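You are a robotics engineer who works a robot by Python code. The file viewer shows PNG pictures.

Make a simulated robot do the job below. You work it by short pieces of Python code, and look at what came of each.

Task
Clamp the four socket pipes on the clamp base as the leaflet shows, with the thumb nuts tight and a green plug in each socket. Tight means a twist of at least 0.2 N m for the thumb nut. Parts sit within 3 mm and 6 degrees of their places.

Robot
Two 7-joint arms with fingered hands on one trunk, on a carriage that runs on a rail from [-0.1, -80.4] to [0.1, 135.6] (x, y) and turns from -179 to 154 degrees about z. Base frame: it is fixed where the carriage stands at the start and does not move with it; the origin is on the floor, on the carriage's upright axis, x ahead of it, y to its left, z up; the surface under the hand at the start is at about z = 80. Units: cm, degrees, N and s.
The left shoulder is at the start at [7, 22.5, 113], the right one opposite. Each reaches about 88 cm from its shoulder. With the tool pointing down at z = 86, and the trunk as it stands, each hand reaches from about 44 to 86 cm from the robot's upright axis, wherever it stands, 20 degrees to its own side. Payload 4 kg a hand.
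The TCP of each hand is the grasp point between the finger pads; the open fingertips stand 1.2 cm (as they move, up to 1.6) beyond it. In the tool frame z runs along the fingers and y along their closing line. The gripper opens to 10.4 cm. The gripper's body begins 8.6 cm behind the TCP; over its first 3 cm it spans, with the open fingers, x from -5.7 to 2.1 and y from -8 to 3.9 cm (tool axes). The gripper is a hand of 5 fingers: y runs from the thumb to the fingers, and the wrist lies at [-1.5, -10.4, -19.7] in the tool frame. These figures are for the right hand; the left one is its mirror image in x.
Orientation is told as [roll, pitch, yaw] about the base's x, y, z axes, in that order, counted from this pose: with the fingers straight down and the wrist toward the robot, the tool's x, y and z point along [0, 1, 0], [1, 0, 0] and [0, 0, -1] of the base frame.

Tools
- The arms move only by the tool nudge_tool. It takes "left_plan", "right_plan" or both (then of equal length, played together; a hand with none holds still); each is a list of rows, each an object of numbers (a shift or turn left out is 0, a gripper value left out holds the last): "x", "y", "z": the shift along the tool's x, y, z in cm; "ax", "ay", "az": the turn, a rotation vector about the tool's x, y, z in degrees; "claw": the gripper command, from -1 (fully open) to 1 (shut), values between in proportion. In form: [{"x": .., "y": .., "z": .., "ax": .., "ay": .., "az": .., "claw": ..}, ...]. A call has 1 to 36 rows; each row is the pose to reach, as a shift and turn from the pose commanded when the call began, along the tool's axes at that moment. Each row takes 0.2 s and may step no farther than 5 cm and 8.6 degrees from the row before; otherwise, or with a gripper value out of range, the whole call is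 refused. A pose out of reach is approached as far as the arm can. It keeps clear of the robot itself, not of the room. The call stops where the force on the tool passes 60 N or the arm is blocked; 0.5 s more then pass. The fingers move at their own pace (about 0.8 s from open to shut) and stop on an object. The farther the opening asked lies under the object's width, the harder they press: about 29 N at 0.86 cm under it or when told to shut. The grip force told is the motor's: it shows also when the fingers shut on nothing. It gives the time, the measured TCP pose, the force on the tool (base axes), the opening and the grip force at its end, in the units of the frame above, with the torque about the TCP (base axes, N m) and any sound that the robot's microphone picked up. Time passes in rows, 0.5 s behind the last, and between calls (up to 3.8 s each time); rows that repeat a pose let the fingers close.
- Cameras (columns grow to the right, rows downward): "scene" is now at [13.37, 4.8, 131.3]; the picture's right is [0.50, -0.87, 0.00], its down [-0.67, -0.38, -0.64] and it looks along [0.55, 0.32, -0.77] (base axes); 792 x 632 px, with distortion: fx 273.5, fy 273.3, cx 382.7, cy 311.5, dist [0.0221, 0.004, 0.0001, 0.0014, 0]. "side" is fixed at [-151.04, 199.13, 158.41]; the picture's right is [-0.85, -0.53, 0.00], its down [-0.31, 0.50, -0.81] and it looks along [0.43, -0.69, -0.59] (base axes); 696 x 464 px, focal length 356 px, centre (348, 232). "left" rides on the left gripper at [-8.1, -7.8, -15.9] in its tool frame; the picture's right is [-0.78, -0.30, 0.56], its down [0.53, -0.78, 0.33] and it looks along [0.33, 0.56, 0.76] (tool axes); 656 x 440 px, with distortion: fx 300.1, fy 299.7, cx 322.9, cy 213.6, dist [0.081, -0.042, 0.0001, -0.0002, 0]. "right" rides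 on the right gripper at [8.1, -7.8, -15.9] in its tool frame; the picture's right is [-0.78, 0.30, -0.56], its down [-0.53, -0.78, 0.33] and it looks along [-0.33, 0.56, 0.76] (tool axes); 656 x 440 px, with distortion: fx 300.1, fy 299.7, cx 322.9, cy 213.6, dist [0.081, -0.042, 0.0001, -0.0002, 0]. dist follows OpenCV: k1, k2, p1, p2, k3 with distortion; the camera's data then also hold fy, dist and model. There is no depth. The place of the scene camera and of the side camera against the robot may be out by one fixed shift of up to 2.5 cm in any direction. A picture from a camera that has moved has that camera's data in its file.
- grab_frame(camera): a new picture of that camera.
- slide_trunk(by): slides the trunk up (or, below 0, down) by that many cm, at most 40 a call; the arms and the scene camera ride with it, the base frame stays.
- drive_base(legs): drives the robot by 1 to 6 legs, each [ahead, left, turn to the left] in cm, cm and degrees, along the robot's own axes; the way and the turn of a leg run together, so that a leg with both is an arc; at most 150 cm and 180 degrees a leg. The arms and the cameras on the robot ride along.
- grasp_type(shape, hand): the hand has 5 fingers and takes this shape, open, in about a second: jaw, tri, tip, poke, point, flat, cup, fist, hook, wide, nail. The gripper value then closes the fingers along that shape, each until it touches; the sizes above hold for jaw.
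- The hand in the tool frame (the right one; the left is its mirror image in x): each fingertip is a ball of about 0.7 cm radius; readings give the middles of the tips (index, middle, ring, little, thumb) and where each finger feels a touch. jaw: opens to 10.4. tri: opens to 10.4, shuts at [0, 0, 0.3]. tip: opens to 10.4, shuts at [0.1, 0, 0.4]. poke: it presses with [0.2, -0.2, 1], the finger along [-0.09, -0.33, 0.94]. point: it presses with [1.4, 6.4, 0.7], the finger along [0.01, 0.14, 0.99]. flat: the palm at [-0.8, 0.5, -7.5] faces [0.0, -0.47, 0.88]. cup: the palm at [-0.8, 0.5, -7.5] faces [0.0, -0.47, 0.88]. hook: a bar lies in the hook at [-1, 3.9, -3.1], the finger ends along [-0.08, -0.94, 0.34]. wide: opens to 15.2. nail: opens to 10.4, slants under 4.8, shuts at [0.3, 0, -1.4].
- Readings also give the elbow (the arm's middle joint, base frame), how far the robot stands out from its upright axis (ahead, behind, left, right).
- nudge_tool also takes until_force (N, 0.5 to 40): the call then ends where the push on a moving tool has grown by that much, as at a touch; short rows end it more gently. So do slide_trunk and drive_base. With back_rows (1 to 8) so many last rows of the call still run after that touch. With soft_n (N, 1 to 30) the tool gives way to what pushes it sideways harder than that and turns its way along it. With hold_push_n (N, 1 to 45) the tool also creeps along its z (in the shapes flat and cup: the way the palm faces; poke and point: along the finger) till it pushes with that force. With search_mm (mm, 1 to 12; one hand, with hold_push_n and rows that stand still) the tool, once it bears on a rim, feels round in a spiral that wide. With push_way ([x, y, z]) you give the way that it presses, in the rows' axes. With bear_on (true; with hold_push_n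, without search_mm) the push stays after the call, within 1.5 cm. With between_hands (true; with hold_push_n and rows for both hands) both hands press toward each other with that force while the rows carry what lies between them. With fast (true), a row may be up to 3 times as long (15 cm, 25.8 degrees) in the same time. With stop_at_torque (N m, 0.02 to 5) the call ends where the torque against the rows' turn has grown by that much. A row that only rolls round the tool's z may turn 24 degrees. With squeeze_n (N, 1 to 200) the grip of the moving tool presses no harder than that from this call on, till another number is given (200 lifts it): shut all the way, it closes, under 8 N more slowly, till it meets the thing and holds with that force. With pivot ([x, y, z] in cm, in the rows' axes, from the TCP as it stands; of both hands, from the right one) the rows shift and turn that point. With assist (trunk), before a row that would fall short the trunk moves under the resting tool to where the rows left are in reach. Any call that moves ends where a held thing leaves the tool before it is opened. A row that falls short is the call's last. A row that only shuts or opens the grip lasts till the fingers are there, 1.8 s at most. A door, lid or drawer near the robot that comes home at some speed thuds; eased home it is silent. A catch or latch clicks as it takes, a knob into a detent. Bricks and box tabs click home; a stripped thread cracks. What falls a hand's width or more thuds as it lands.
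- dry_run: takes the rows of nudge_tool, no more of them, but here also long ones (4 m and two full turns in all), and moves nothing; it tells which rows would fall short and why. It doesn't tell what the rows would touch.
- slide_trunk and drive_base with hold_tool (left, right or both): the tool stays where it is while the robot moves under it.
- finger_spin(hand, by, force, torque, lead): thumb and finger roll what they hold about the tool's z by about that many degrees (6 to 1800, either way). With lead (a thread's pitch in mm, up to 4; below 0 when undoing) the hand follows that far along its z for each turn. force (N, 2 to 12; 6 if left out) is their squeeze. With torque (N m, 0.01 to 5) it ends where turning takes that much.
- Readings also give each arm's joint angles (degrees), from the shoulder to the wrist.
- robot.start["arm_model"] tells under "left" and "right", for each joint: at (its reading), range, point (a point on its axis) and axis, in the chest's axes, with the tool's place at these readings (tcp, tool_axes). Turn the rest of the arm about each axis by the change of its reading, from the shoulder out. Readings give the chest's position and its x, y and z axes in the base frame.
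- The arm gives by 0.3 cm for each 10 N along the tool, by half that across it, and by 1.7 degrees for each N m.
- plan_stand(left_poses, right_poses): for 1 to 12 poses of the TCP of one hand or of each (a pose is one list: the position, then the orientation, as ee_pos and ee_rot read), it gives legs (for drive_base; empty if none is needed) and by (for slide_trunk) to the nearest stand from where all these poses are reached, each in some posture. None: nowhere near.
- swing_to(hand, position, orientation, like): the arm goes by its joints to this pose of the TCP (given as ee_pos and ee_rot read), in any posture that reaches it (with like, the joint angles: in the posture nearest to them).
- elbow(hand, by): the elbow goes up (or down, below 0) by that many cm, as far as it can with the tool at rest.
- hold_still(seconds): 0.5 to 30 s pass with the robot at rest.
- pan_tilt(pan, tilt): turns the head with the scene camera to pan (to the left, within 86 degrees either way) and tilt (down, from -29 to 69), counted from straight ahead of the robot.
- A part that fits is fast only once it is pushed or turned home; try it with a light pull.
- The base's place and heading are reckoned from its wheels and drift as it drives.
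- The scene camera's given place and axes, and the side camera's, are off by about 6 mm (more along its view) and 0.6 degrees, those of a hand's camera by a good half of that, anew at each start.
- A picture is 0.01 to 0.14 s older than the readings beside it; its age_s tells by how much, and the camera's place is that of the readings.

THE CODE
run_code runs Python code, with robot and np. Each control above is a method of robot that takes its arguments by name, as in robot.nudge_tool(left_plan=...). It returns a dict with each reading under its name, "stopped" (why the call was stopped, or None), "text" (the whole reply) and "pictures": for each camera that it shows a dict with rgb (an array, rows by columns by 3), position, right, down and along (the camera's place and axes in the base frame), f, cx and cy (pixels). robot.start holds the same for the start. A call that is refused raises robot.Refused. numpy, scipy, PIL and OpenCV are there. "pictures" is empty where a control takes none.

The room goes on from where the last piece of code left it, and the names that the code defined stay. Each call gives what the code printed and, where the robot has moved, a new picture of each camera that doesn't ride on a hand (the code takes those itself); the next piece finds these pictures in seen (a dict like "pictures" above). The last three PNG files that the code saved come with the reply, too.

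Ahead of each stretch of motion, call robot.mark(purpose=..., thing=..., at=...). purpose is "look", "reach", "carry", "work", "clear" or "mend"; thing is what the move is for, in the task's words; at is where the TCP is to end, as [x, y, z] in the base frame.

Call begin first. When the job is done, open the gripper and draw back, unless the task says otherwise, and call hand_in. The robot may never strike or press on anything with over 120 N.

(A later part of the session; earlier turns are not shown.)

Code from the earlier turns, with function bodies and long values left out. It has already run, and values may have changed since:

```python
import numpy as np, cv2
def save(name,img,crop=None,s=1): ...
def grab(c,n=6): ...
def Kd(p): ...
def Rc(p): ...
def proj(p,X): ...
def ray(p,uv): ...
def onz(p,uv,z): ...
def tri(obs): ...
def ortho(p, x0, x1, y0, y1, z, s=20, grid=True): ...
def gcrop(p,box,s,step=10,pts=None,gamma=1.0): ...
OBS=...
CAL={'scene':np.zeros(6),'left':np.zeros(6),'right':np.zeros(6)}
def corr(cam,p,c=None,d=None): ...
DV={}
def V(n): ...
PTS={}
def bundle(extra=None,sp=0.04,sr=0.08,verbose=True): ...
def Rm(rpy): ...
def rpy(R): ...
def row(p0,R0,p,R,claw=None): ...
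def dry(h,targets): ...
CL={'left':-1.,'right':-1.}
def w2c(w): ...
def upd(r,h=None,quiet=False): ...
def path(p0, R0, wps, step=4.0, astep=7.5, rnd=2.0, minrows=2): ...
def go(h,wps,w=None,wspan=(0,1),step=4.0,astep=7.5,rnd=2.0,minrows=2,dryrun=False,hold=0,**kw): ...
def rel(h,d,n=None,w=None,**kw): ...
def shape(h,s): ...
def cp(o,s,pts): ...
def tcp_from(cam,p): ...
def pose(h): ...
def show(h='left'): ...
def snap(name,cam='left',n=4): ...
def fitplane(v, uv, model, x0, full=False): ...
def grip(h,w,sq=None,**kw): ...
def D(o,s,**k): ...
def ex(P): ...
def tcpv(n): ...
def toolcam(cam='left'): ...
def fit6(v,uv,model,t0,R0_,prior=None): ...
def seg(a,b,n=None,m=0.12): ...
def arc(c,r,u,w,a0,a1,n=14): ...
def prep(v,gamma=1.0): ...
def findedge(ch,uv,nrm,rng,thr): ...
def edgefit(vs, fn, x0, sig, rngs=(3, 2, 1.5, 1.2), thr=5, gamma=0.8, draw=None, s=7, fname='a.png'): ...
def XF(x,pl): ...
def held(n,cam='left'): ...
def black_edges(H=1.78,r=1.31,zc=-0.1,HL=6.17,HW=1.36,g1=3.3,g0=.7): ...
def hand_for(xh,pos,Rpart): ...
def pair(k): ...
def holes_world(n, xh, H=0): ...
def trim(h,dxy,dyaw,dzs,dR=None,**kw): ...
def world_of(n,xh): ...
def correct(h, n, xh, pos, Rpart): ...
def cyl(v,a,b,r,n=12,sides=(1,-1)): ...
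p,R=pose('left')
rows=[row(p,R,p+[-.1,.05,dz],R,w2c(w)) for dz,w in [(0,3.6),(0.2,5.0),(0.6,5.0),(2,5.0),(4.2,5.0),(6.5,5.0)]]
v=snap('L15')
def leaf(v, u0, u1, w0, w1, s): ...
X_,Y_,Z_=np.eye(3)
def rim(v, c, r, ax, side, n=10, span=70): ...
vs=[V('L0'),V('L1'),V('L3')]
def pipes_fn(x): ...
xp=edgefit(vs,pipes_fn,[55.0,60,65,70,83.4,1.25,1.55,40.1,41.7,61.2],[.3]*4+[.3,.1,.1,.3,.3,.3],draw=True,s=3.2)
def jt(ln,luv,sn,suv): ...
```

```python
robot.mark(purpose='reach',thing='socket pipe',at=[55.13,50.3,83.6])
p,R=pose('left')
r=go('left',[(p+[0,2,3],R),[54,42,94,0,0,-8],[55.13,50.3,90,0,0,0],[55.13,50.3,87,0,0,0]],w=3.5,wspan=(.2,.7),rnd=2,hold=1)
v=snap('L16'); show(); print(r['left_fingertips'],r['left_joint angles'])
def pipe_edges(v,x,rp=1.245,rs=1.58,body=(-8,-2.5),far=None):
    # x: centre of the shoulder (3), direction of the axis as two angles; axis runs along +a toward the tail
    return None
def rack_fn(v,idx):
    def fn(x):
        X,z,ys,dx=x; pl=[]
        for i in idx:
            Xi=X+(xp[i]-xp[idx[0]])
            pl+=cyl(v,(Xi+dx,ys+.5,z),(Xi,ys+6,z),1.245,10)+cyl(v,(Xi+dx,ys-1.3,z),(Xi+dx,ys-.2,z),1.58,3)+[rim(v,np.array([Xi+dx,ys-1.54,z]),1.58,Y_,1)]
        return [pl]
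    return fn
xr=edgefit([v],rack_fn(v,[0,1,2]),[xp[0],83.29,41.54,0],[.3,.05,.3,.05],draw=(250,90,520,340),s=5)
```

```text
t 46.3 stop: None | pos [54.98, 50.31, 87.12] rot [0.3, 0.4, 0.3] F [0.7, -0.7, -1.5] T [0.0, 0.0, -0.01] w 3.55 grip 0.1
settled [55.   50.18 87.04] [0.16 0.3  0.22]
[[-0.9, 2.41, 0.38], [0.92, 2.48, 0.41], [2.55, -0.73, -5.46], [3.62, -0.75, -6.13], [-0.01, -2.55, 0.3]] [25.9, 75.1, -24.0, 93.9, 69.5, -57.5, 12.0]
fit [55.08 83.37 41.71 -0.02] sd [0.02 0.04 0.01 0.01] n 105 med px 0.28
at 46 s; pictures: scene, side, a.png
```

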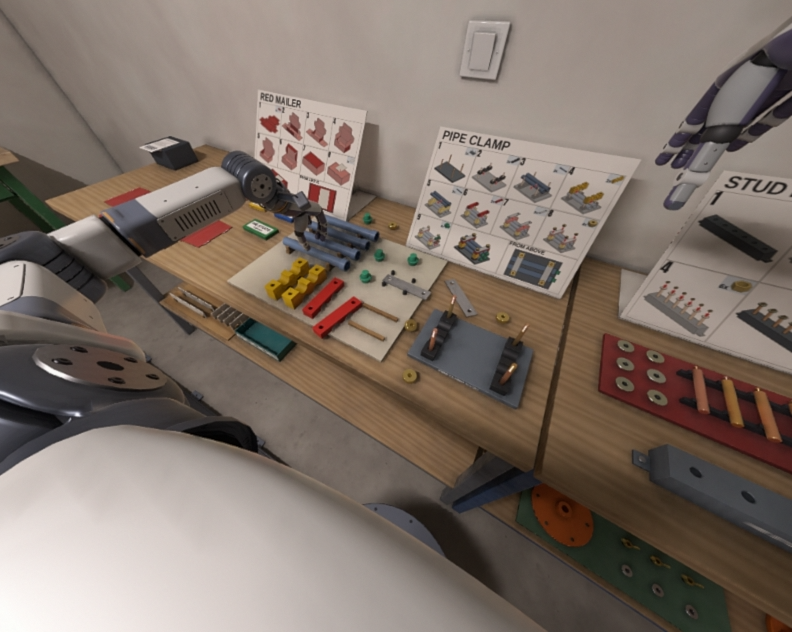

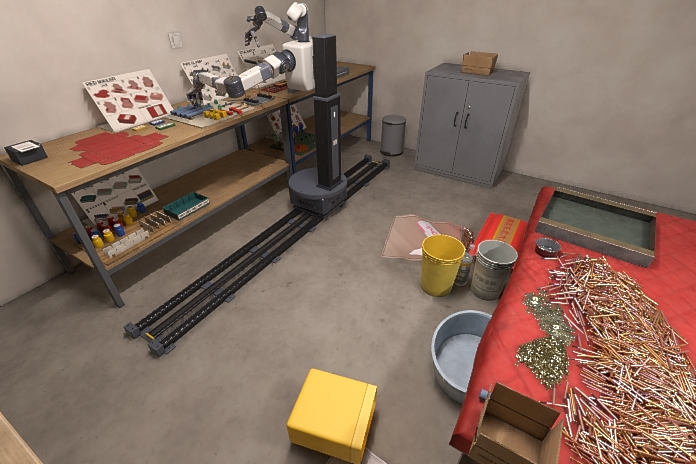

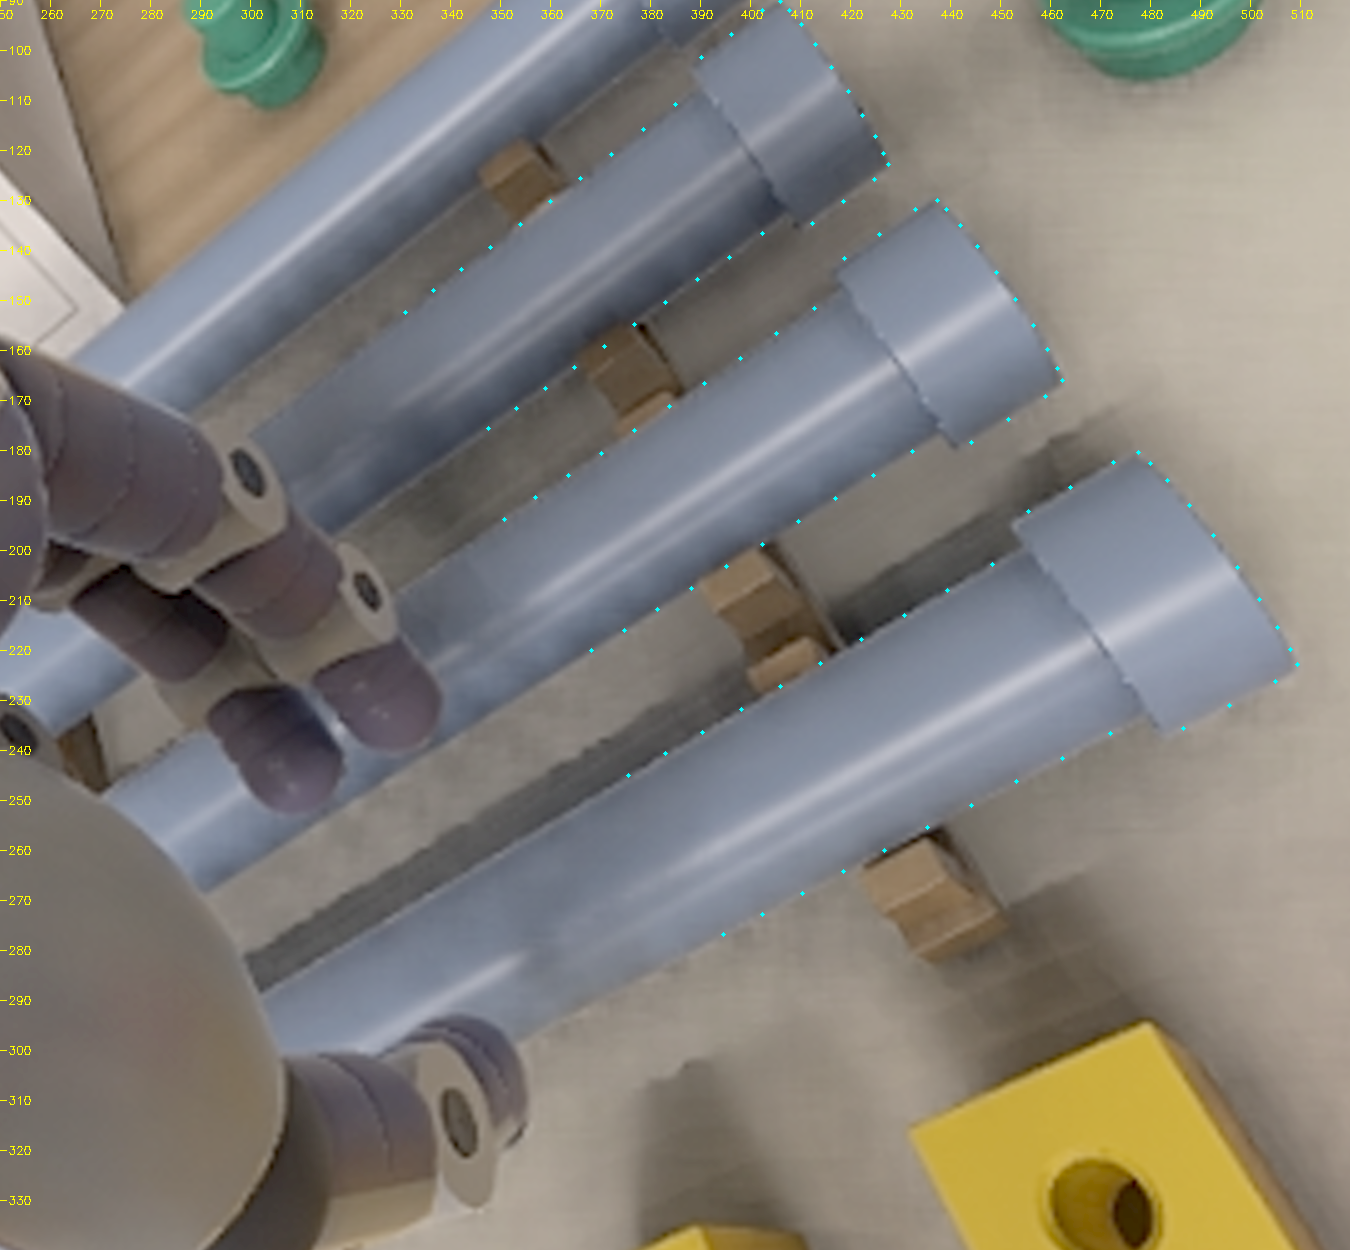

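```python
r=go('left',[[55.1,50.3,86.2,0,0,0],[55.1,50.3,83.5,0,0,0]],step=0.8,rnd=0.3,until_force=5)
def hp_edges(v,x,rp=1.245,rs=1.55,Ls=1.6):
    # tool frame; x=(shoulder x, y at x=0, z at x=0, dy/dx, dz/dx)
    ax=np.array([1,x[3],x[4]]); ax/=np.linalg.norm(ax); P=lambda t:np.array([0,x[1],x[2]])+ax*t
    return cyl(v,P(x[0]+.4),P(-2.2),rp,16)+cyl(v,P(x[0]-Ls+.2),P(x[0]-.2),rs,5)+[rim(v,P(x[0]-Ls),rs,ax,1,14),rim(v,P(x[0]),rs,ax,1,14)]
if r['stopped'] is None:
    r=grip('left',0,12)
    v=snap('L17'); t=held('L17')
    xq=edgefit([t],lambda x:[hp_edges(t,x[:5],1.245,x[5],x[6])],[-8.65,-.15,.2,0,0,1.55,1.6],[.3,.3,.05,.02,.005,.05,.1],rngs=(5,3,2,1.5),draw=True,s=6)
    show()
```

```text
t 48.4 stop: stopped in row 6 (left hand): the force on the tool changed by as much as was asked; the commanded pose now lies on the row's line, as far along as the tool got | pos [55.13, 50.34, 84.32] rot [-0.1, -0.2, -0.2] F [-0.7, 0.4, 1.3] T [0.05, -0.06, -0.02] w 3.56 grip 0.0
at 48 s; pictures: scene, side
```

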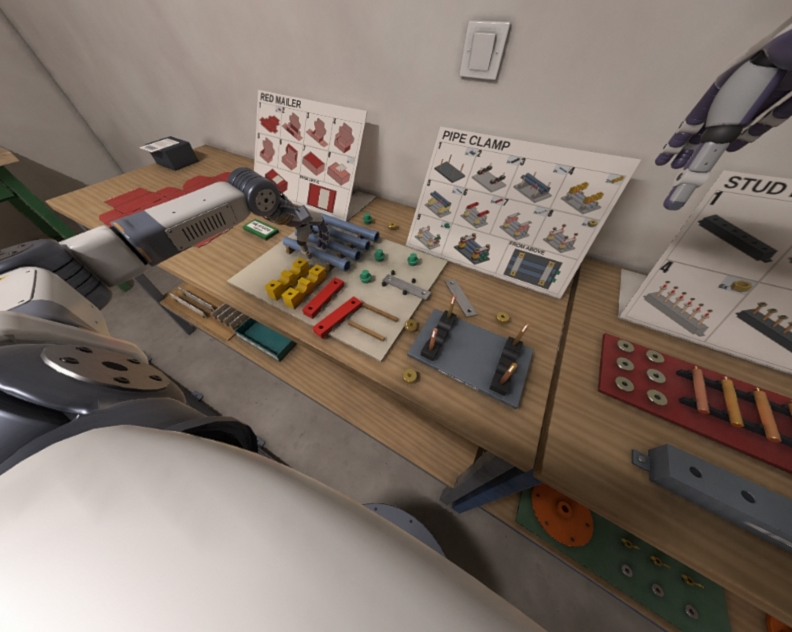

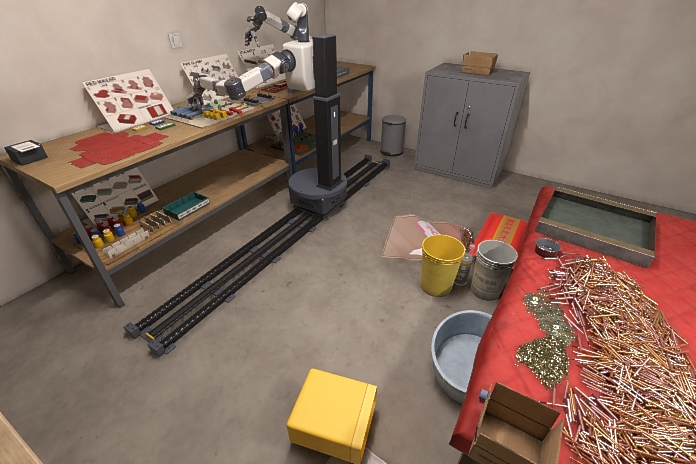

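```python
print(r['text']); v=snap('L17'); show()
save('a.png',gcrop(v,(220,120,520,360),5,gamma=0.7))
```

```text
clock: 48.4
left_ee_pos: [55.13, 50.34, 84.32]
left_ee_rot: [-0.1, -0.2, -0.2]
left_wrist_force: [-0.7, 0.4, 1.3]
left_ft_torque: [0.05, -0.06, -0.02]
left_width: 3.56
left_grip_force: 0.0
left_shape: tri
left_fingertips: [[-0.9, 2.41, 0.38], [0.93, 2.42, 0.46], [2.55, -0.73, -5.46], [3.62, -0.75, -6.13], [-0.01, -2.55, 0.3]]
left_touch: [-, [0.89, 4.22, 0.06], -, -, -]
left_joint angles: [23.4, 73.7, -24.6, 92.1, 68.9, -53.6, 10.5]
left_elbow: [12.73, 54.97, 104.24]
right_ee_pos: [57.5, -7.24, 115.08]
right_ee_rot: [0.0, 0.0, 0.0]
right_wrist_force: [0.0, -0.2, -0.4]
right_ft_torque: [-0.01, -0.01, 0.0]
right_width: 10.34
right_grip_force: 0.1
right_shape: jaw
right_fingertips: [[0.63, 5.79, 0.28], [-1.01, 5.84, 0.38], [-2.85, 5.98, -0.04], [-4.32, 5.67, -1.86], [0.04, -5.83, 0.24]]
right_joint angles: [101.3, 25.9, -66.9, 95.2, -112.4, 102.4, -117.9]
right_elbow: [37.53, -35.66, 120.07]
left joints allow a turn about the tool's z of: [120.0, -190.0]
trunk travel left (down, up): [-62.6, 31.4]
robot x, y, heading: [0.2, -0.1, 0.1]
stands out: [65.0, 22.8, 157.6, 102.4]
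chest position: [-0.13, -0.03, 113.08]
chest axes: [[1.0, 0.0, 0.0005], [0.0, 1.0, 0.0003], [-0.0005, -0.0003, 1.0]]
head pan, tilt: [29.9, 50.3]
stopped in row 6 (left hand): the force on the tool changed by as much as was asked; the commanded pose now lies on the row's line, as far along as the tool got
settled [55.19 50.34 84.31] [-0.05 -0.13 -0.31]
at 48 s; pictures: a.png
```

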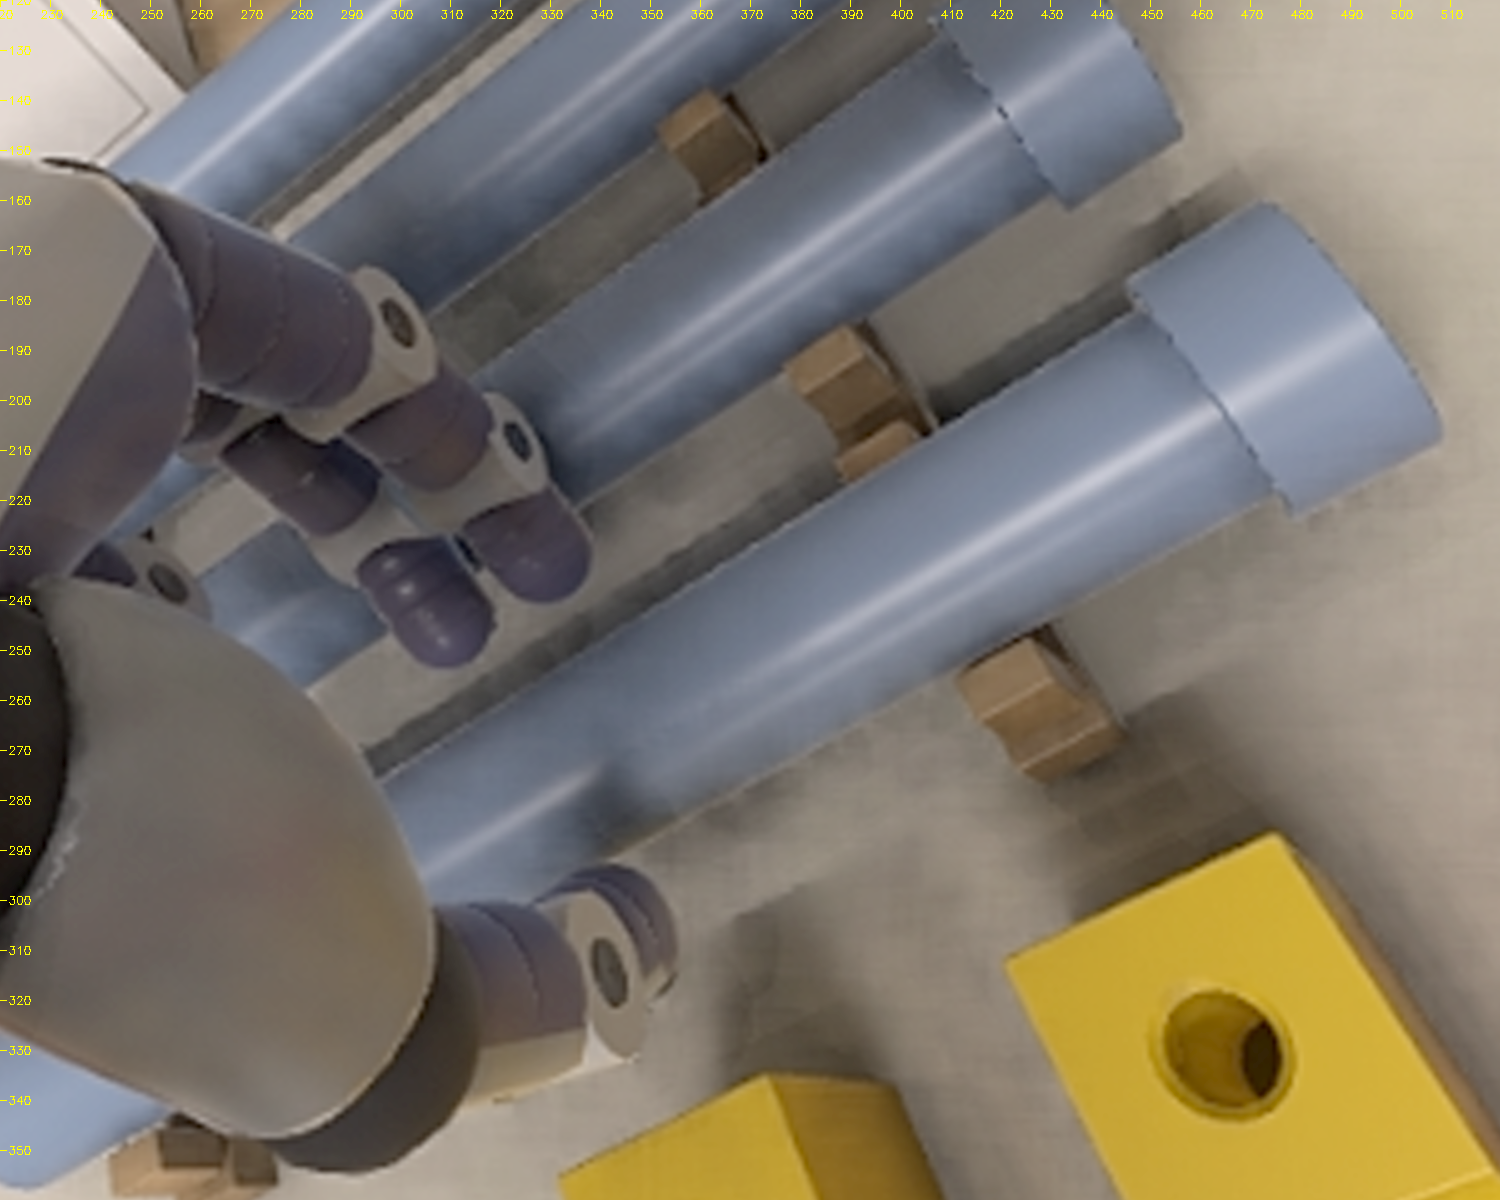

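```python
def pipe_pose(P,pitch,off=(0,0.3),yaw=0):
    R=Rm([0,pitch,yaw]); return np.array(P,float)-R@np.array([0,off[0],off[1]]),R
pt,Rt=pipe_pose([55.1,50.34,83.31],-9,(0.08,0.28)); print(pt)
r=go('left',[(pt,Rt)],w=2.95,wspan=(0,.6),step=0.5,astep=2.5,until_force=5)
print(r.get('left_touch'))
r=grip('left',0,12)
v=snap('L17'); t=held('L17')
xq=edgefit([t],lambda x:[hp_edges(t,x[:5],1.245,x[5],x[6])],[-8.7,-.1,.25,0,0,1.55,1.6],[.3,.3,.2,.02,.02,.05,.1],rngs=(5,3,2,1.5),draw=True,s=6)
show()
```

```text
[54.98 50.34 83.57]
t 50.0 stop: stopped in row 5 (left hand): the force on the tool changed by as much as was asked; the commanded pose now lies on the row's line, as far along as the tool got | pos [54.96, 50.35, 83.74] rot [0.1, -7.5, 0.3] F [0.0, 0.4, 0.2] T [0.0, 0.0, -0.04] w 2.86 grip 0.1
None
t 51.3 stop: None | pos [54.98, 50.35, 83.77] rot [0.1, -7.6, 0.3] F [-0.2, -0.5, 1.7] T [0.02, -0.01, -0.02] w 1.88 grip 11.7
[[-0.85, 1.58, 0.41], [0.9, 1.57, 0.42], [2.43, -0.67, -6.14], [3.45, -0.77, -6.72], [0.02, -1.7, 0.26]] [[-0.88, 1.22, 0.6], [0.91, 1.25, 0.52], None, None, [0.04, -1.09, 0.42]]
fit [-8.53 -0.09  0.33 -0.01 -0.01  1.56  1.55] sd [0.01 0.04 0.08 0.01 0.01 0.01 0.02] n 68 med px 0.17
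settled [55.01 50.24 83.81] [-0.06 -7.49  0.13]
at 51 s; pictures: scene, side, a.png
```

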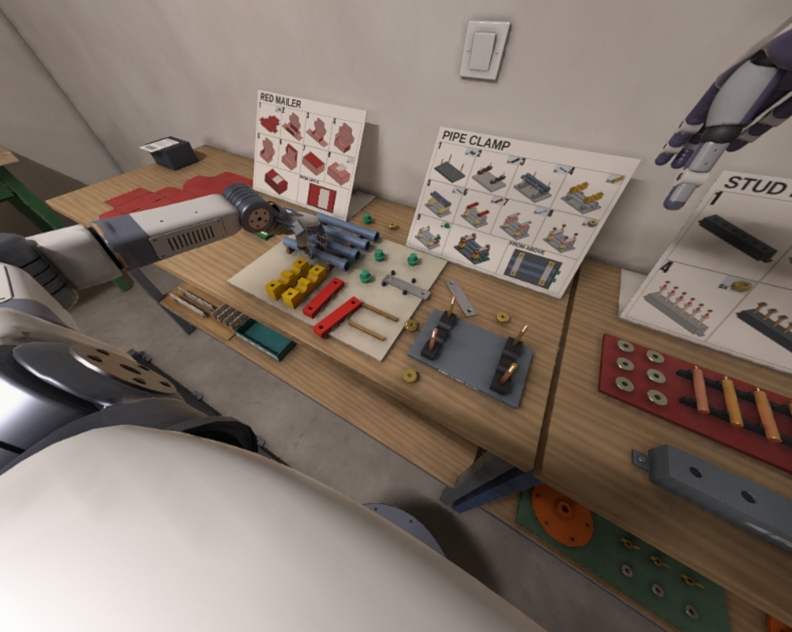

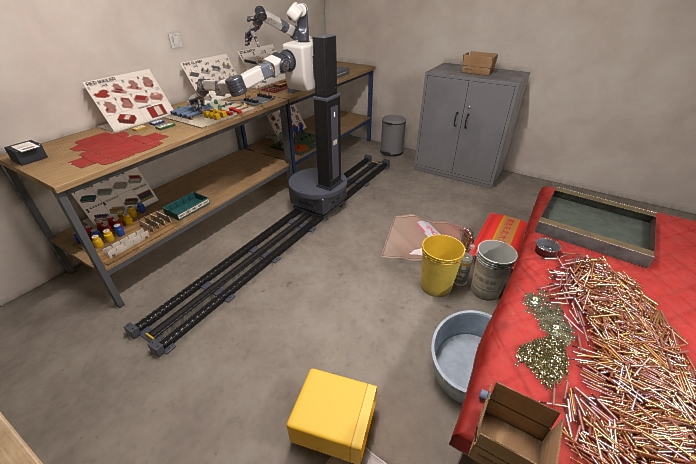

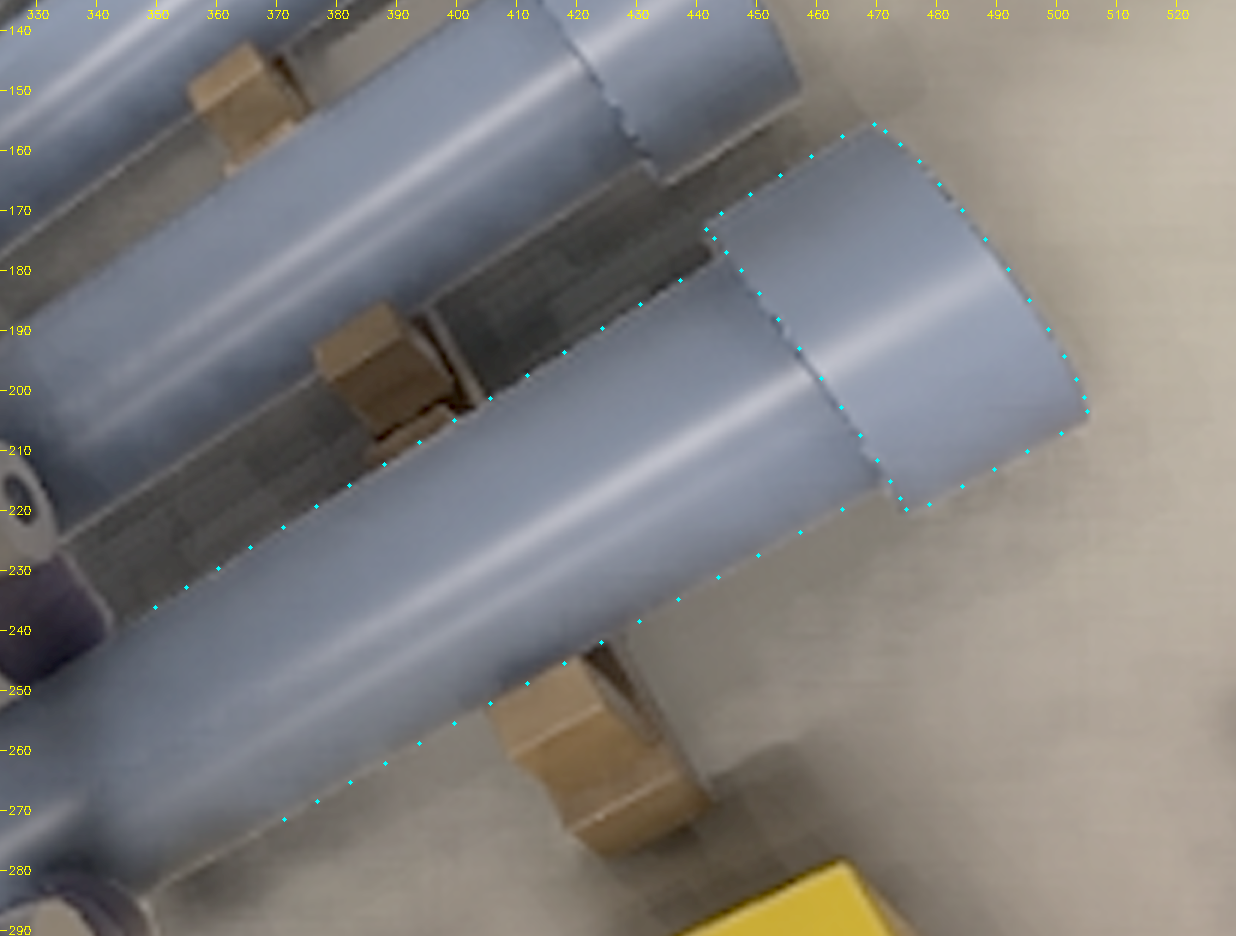

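```python
robot.mark(purpose='carry',thing='socket pipe',at=[45.8,4.3,83.9])
p,R=pose('left')
r=go('left',[(p+[0,0,5],R),[53,44,94.5,0,-4,0],[45.8,9,95.5,0,0,0],[45.8,4.3,93,0,0,0]],step=3.6,rnd=2,hold=1)
print(r['left_fingertips'],r.get('left_touch'),r['left_joint angles'])
v=snap('L18',n=12); t=held('L18'); show()
xq=edgefit([t],lambda x:[hp_edges(t,x[:5],1.245,1.56,1.56)],xq[:5],[.3,.3,.2,.03,.03],rngs=(5,3,2,1.5),draw=True,s=5)
save('b.png',gcrop(v,(0,0,656,440),2.3,step=20,gamma=0.8))
save('c.png',leaf(v,-4,11,-2,7,100))
```

```text
t 55.4 stop: None | pos [45.61, 4.41, 92.98] rot [-0.3, -0.6, 0.0] F [0.4, 0.2, 0.2] T [-0.02, 0.02, 0.04] w 1.83 grip 12.1
[[-0.85, 1.58, 0.41], [0.9, 1.57, 0.42], [2.46, -0.52, -6.52], [3.71, -0.57, -7.15], [0.02, -1.7, 0.26]] [[-0.82, 1.09, 0.55], [0.95, 1.05, 0.61], None, None, [-0.01, -1.24, 0.43]] [75.0, 28.7, -76.0, 128.1, 44.8, -104.7, 87.5]
settled [45.59  4.38 93.04] [-0.19 -0.63  0.09]
fit [-8.5  -0.1   0.31 -0.    0.  ] sd [0.01 0.05 0.09 0.01 0.01] n 67 med px 0.13
at 55 s; pictures: scene, side, a.png, b.png, c.png
```

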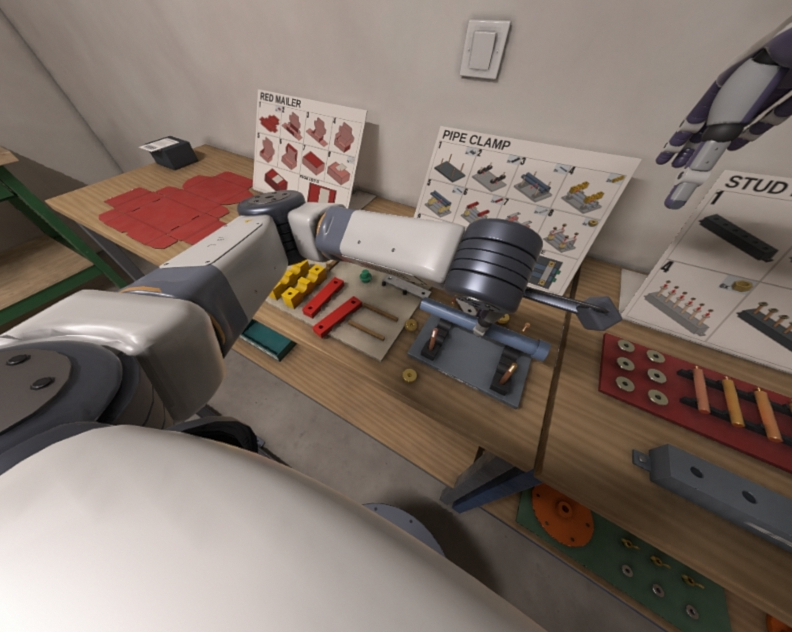

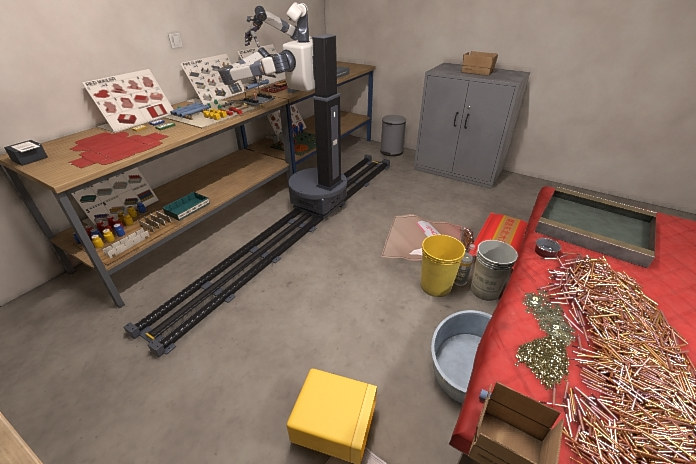

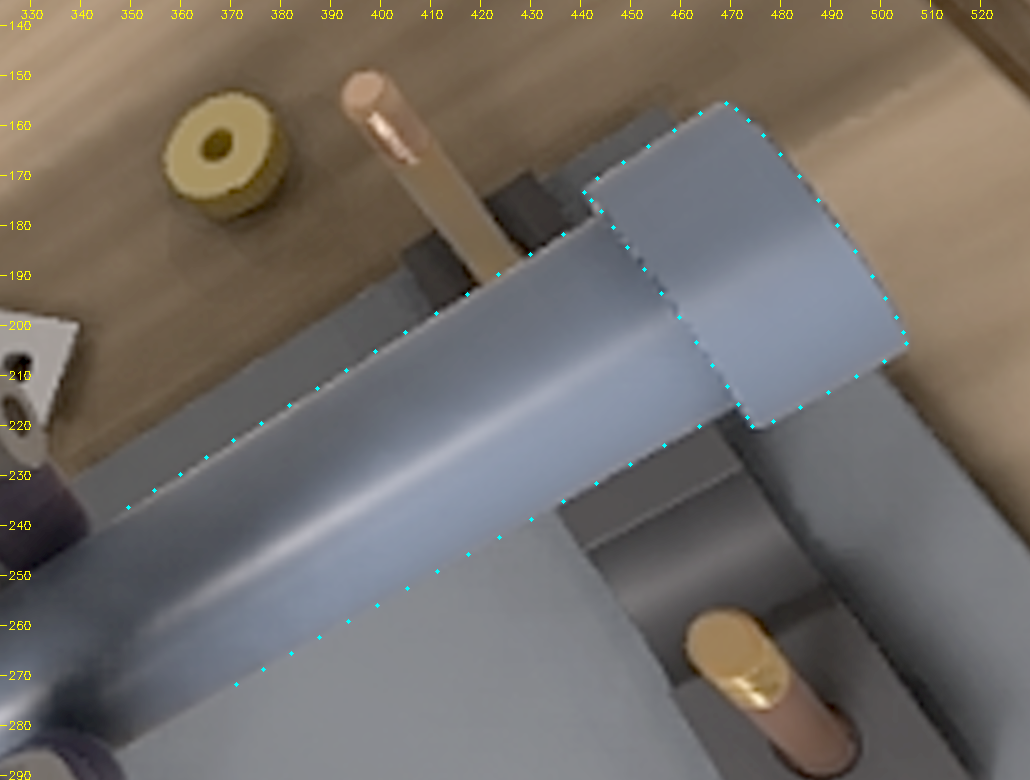

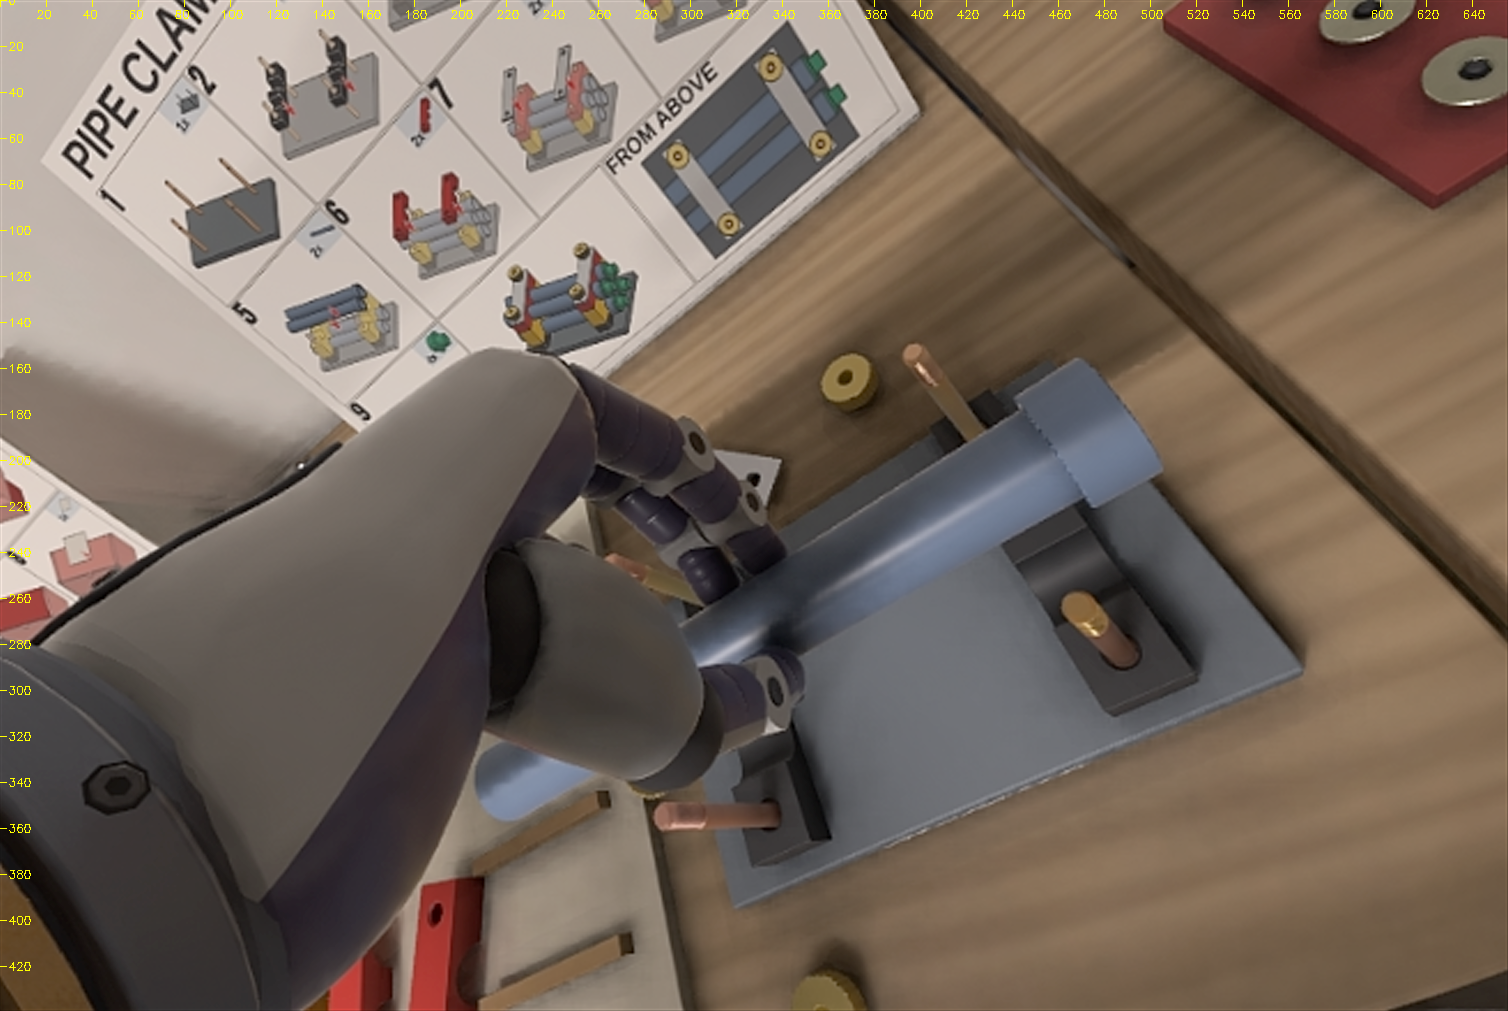

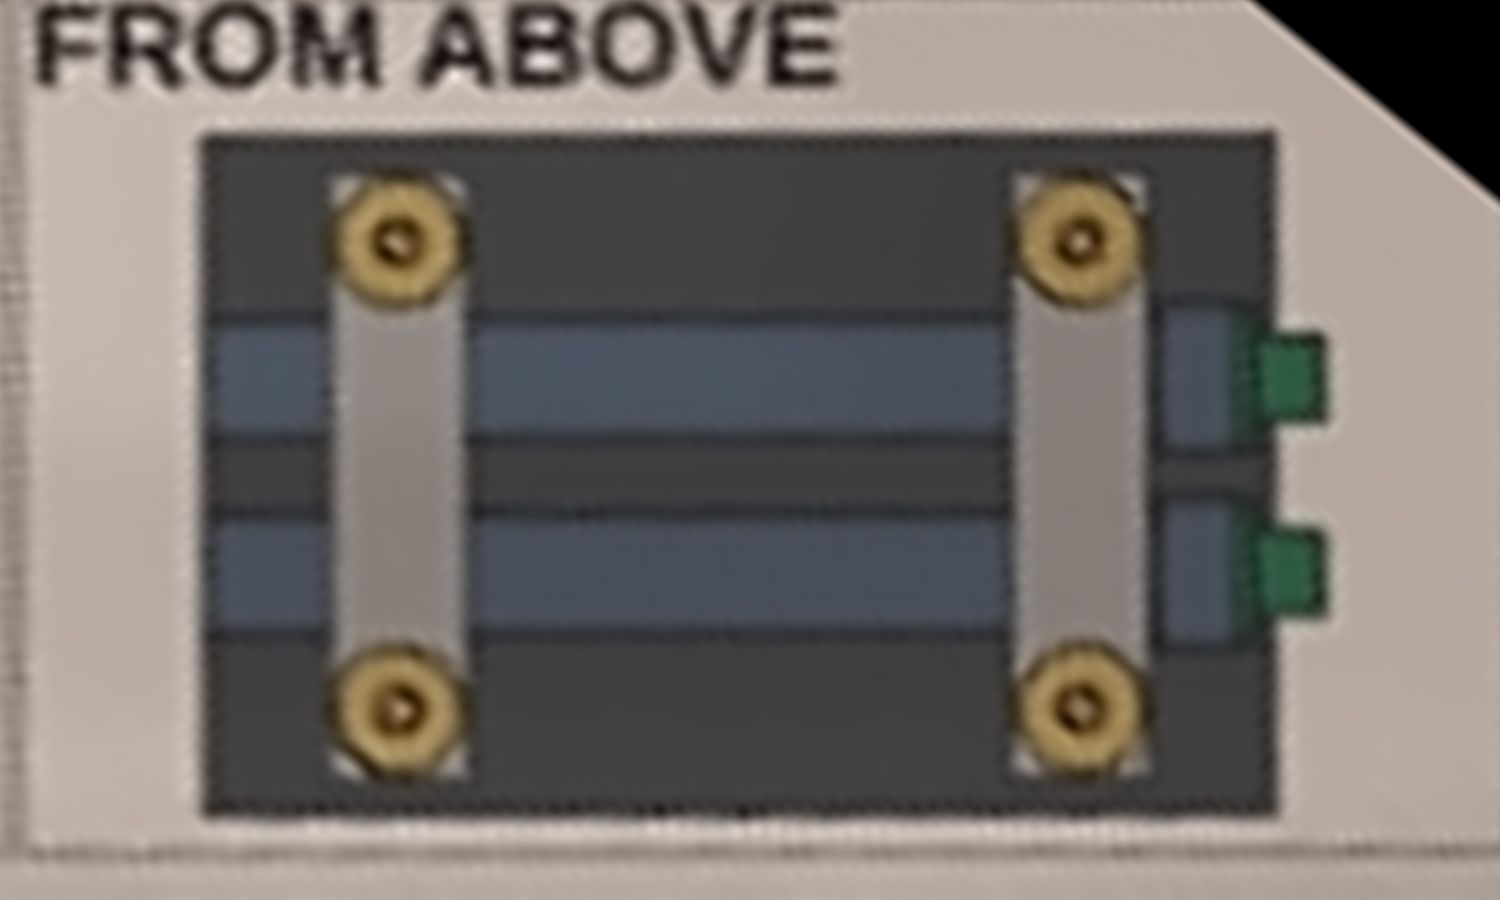

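```python
save('a.png',gcrop(V('L18'),(270,240,580,410),5,gamma=0.6))
save('b.png',leaf(V('L18'),-30,11,-2,26,37))
im=leaf(V('L18'),-4,11,-2,7,100).astype(float)
pr=np.r_[im[345:410],im[540:605]].mean(0)
for c in list(range(195,230,4))+list(range(1135,1345,5)): print(c,round((c-739.5)/48.64,2),pr[c].round(0),end=' | ')
```

```text
195 -11.19 [157. 150. 146.] | 199 -11.11 [126. 121. 119.] | 203 -11.03 [96. 93. 93.] | 207 -10.95 [73. 72. 75.] | 211 -10.87 [63. 64. 69.] | 215 -10.78 [63. 66. 73.] | 219 -10.7 [68. 73. 81.] | 223 -10.62 [73. 79. 89.] | 227 -10.54 [76. 83. 93.] | 1135 8.13 [137. 131. 128.] | 1140 8.23 [121. 117. 115.] | 1145 8.34 [92. 89. 89.] | 1150 8.44 [62. 61. 63.] | 1155 8.54 [47. 47. 51.] | 1160 8.65 [49. 52. 58.] | 1165 8.75 [61. 65. 73.] | 1170 8.85 [70. 75. 85.] | 1175 8.95 [74. 80. 90.] | 1180 9.06 [73. 80. 91.] | 1185 9.16 [72. 79. 90.] | 1190 9.26 [71. 78. 90.] | 1195 9.36 [71. 78. 90.] | 1200 9.47 [71. 78. 90.] | 1205 9.57 [71. 78. 90.] | 1210 9.67 [72. 79. 90.] | 1215 9.78 [72. 80. 90.] | 1220 9.88 [69. 79. 87.] | 1225 9.98 [63. 74. 79.] | 1230 10.08 [53. 67. 68.] | 1235 10.19 [46. 63. 60.] | 1240 10.29 [44. 64. 58.] | 1245 10.39 [42. 65. 55.] | 1250 10.5 [34. 60. 47.] | 1255 10.6 [30. 58. 43.] | 1260 10.7 [36. 67. 50.] | 1265 10.8 [47. 82. 63.] | 1270 10.91 [51. 89. 69.] | 1275 11.01 [49. 89. 68.] | 1280 11.11 [46. 88. 66.] | 1285 11.22 [44. 87. 65.] | 1290 11.32 [44. 87. 64.] | 1295 11.42 [45. 87. 65.] | 1300 11.52 [48. 87. 65.] | 1305 11.63 [48. 84. 63.] | 1310 11.73 [43. 73. 54.] | 1315 11.83 [36. 59. 42.] | 1320 11.93 [47. 62. 47.] | 1325 12.04 [85. 92. 80.] | 1330 12.14 [135. 134. 124.] | 1335 12.24 [171. 165. 156.] | 1340 12.35 [186. 176. 167.] |
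at 55 s; pictures: a.png, b.png
```

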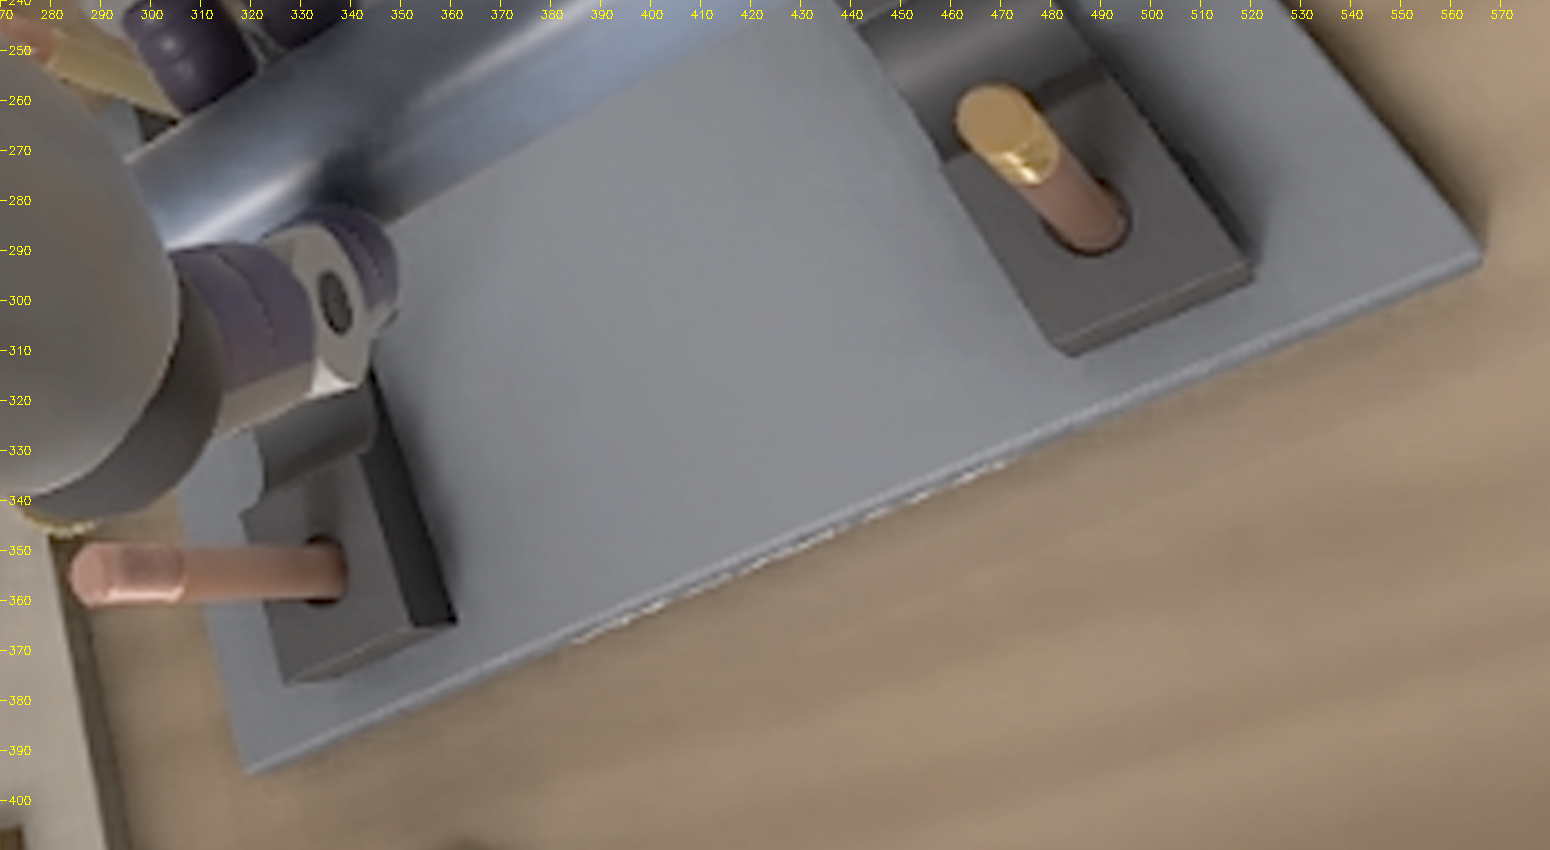

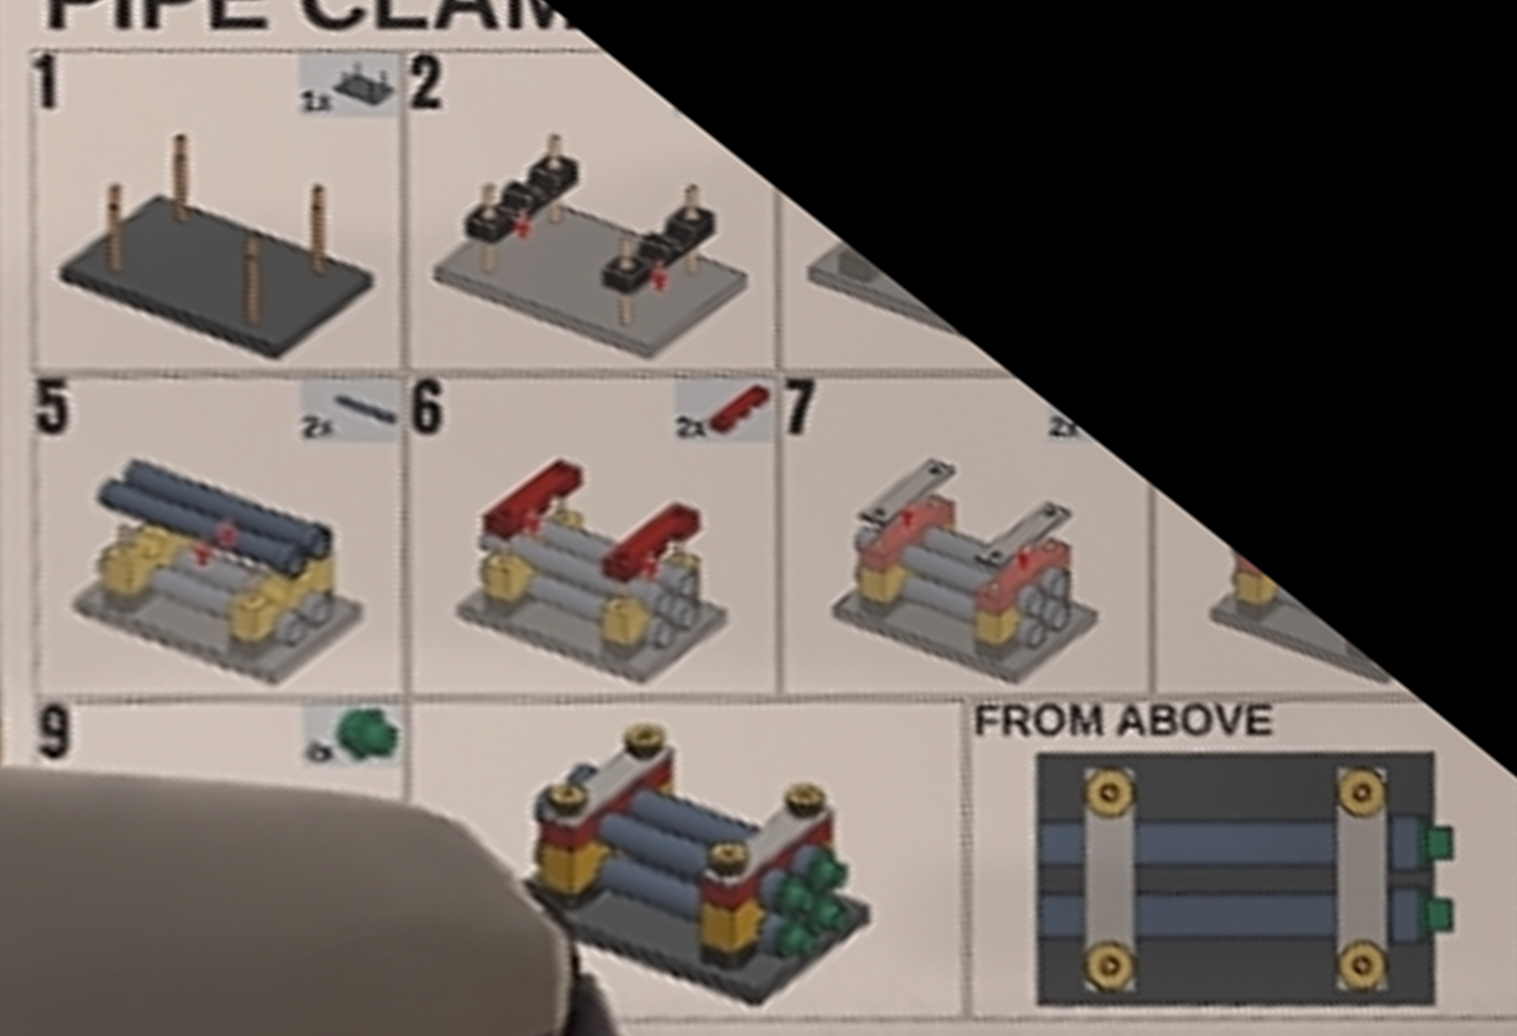

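```python
OBS['L18']={**D((270,240),5,tNL=(92,574),bNL=(247,769),bNR=(1481,254),tNR=(993,119)),'tFR':(396.8,153.4),'nutB':(367.2,163.8)}
bundle(ex,sp=0.08,sr=0.12,verbose=False); print(CAL,{k:PTS[k] for k in ['bNR','bFR','bNL','bFL','tNR','tFR','tNL','gNL','gFL','nutB']},DV['L18'])
def hp_edges(v,x,rp=1.245,rs=1.56,Ls=1.56,tail=True):
    ax=np.array([1,x[3],x[4]]); ax/=np.linalg.norm(ax); P=lambda t:np.array([0,x[1],x[2]])+ax*t
    pl=cyl(v,P(x[0]+.4),P(-2.2),rp,16)+cyl(v,P(x[0]-Ls+.2),P(x[0]-.2),rs,5)+[rim(v,P(x[0]-Ls),rs,ax,1,14),rim(v,P(x[0]),rs,ax,1,14)]
    if tail: pl+=[rim(v,P(x[0]+19.66),rp,ax,1,12,60)]+[q for q in cyl(v,P(x[0]+16.5),P(x[0]+19.4),rp,8) if proj(v,q)[:,1].mean()>340]
    return pl
t=held('L18')
xq=edgefit([t],lambda x:[hp_edges(t,x)],xq[:5],[.3,.3,.2,.03,.03],rngs=(4,3,2,1.5),draw=True,s=4); print(np.round(xq*100))
def pipe_x6(xq):
    # frame at the shoulder, x along the pipe
    ax=np.array([1,xq[3],xq[4]]); ax/=np.linalg.norm(ax); w=np.cross([1,0,0],ax)
    return np.r_[np.array([0,xq[1],xq[2]])+ax*xq[0],np.degrees(w)]
print(world_of('L18',pipe_x6(xq)))
```

```text
{'scene': array([-0.49, -0.17, -1.29, -0.07,  0.33,  0.38]), 'left': array([-0.05,  0.07,  0.11,  0.05,  0.05, -0.03]), 'right': array([ 0.29, -0.04,  0.08,  0.16, -0.06,  0.27])} {'bNR': array([40.74, -6.57, 81.71]), 'bFR': array([54.55, -6.62, 81.74]), 'bNL': array([40.77, 15.18, 81.7 ]), 'bFL': array([54.59, 15.16, 81.72]), 'tNR': array([42.89, -2.69, 89.87]), 'tFR': array([52.47, -2.68, 89.83]), 'tNL': array([42.94, 11.24, 89.89]), 'gNL': array([42.93, 11.22, 81.73]), 'gFL': array([52.59, 11.28, 81.74]), 'nutB': array([60.02,  1.01, 81.82])} [ 0.03 -0.03 -0.06  0.12  0.07  0.04]
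Traceback (most recent call last):
  File "code44", line 10, in <module>
    xq=edgefit([t],lambda x:[hp_edges(t,x)],xq[:5],[.3,.3,.2,.03,.03],rngs=(4,3,2,1.5),draw=True,s=4); print(np.round(xq*100))
  File "code24", line 39, in edgefit
    sol=least_squares(f,x,loss='cauchy',x_scale=np.array(sig)); x=sol.x
  File "code24", line 37, in f
    r=[(((proj(v,np.vstack(pl))-E)*N).sum(1)*w)[ok]/0.3 for v,pl,(E,N,ok,w) in zip(vs,fn(x),dat)]
          ~~~~~~~~~~~~~~~~~~~~~^~
ValueError: operands could not be broadcast together with shapes (82,2) (90,2)
at 55 s; pictures: none, as the robot has not moved
```

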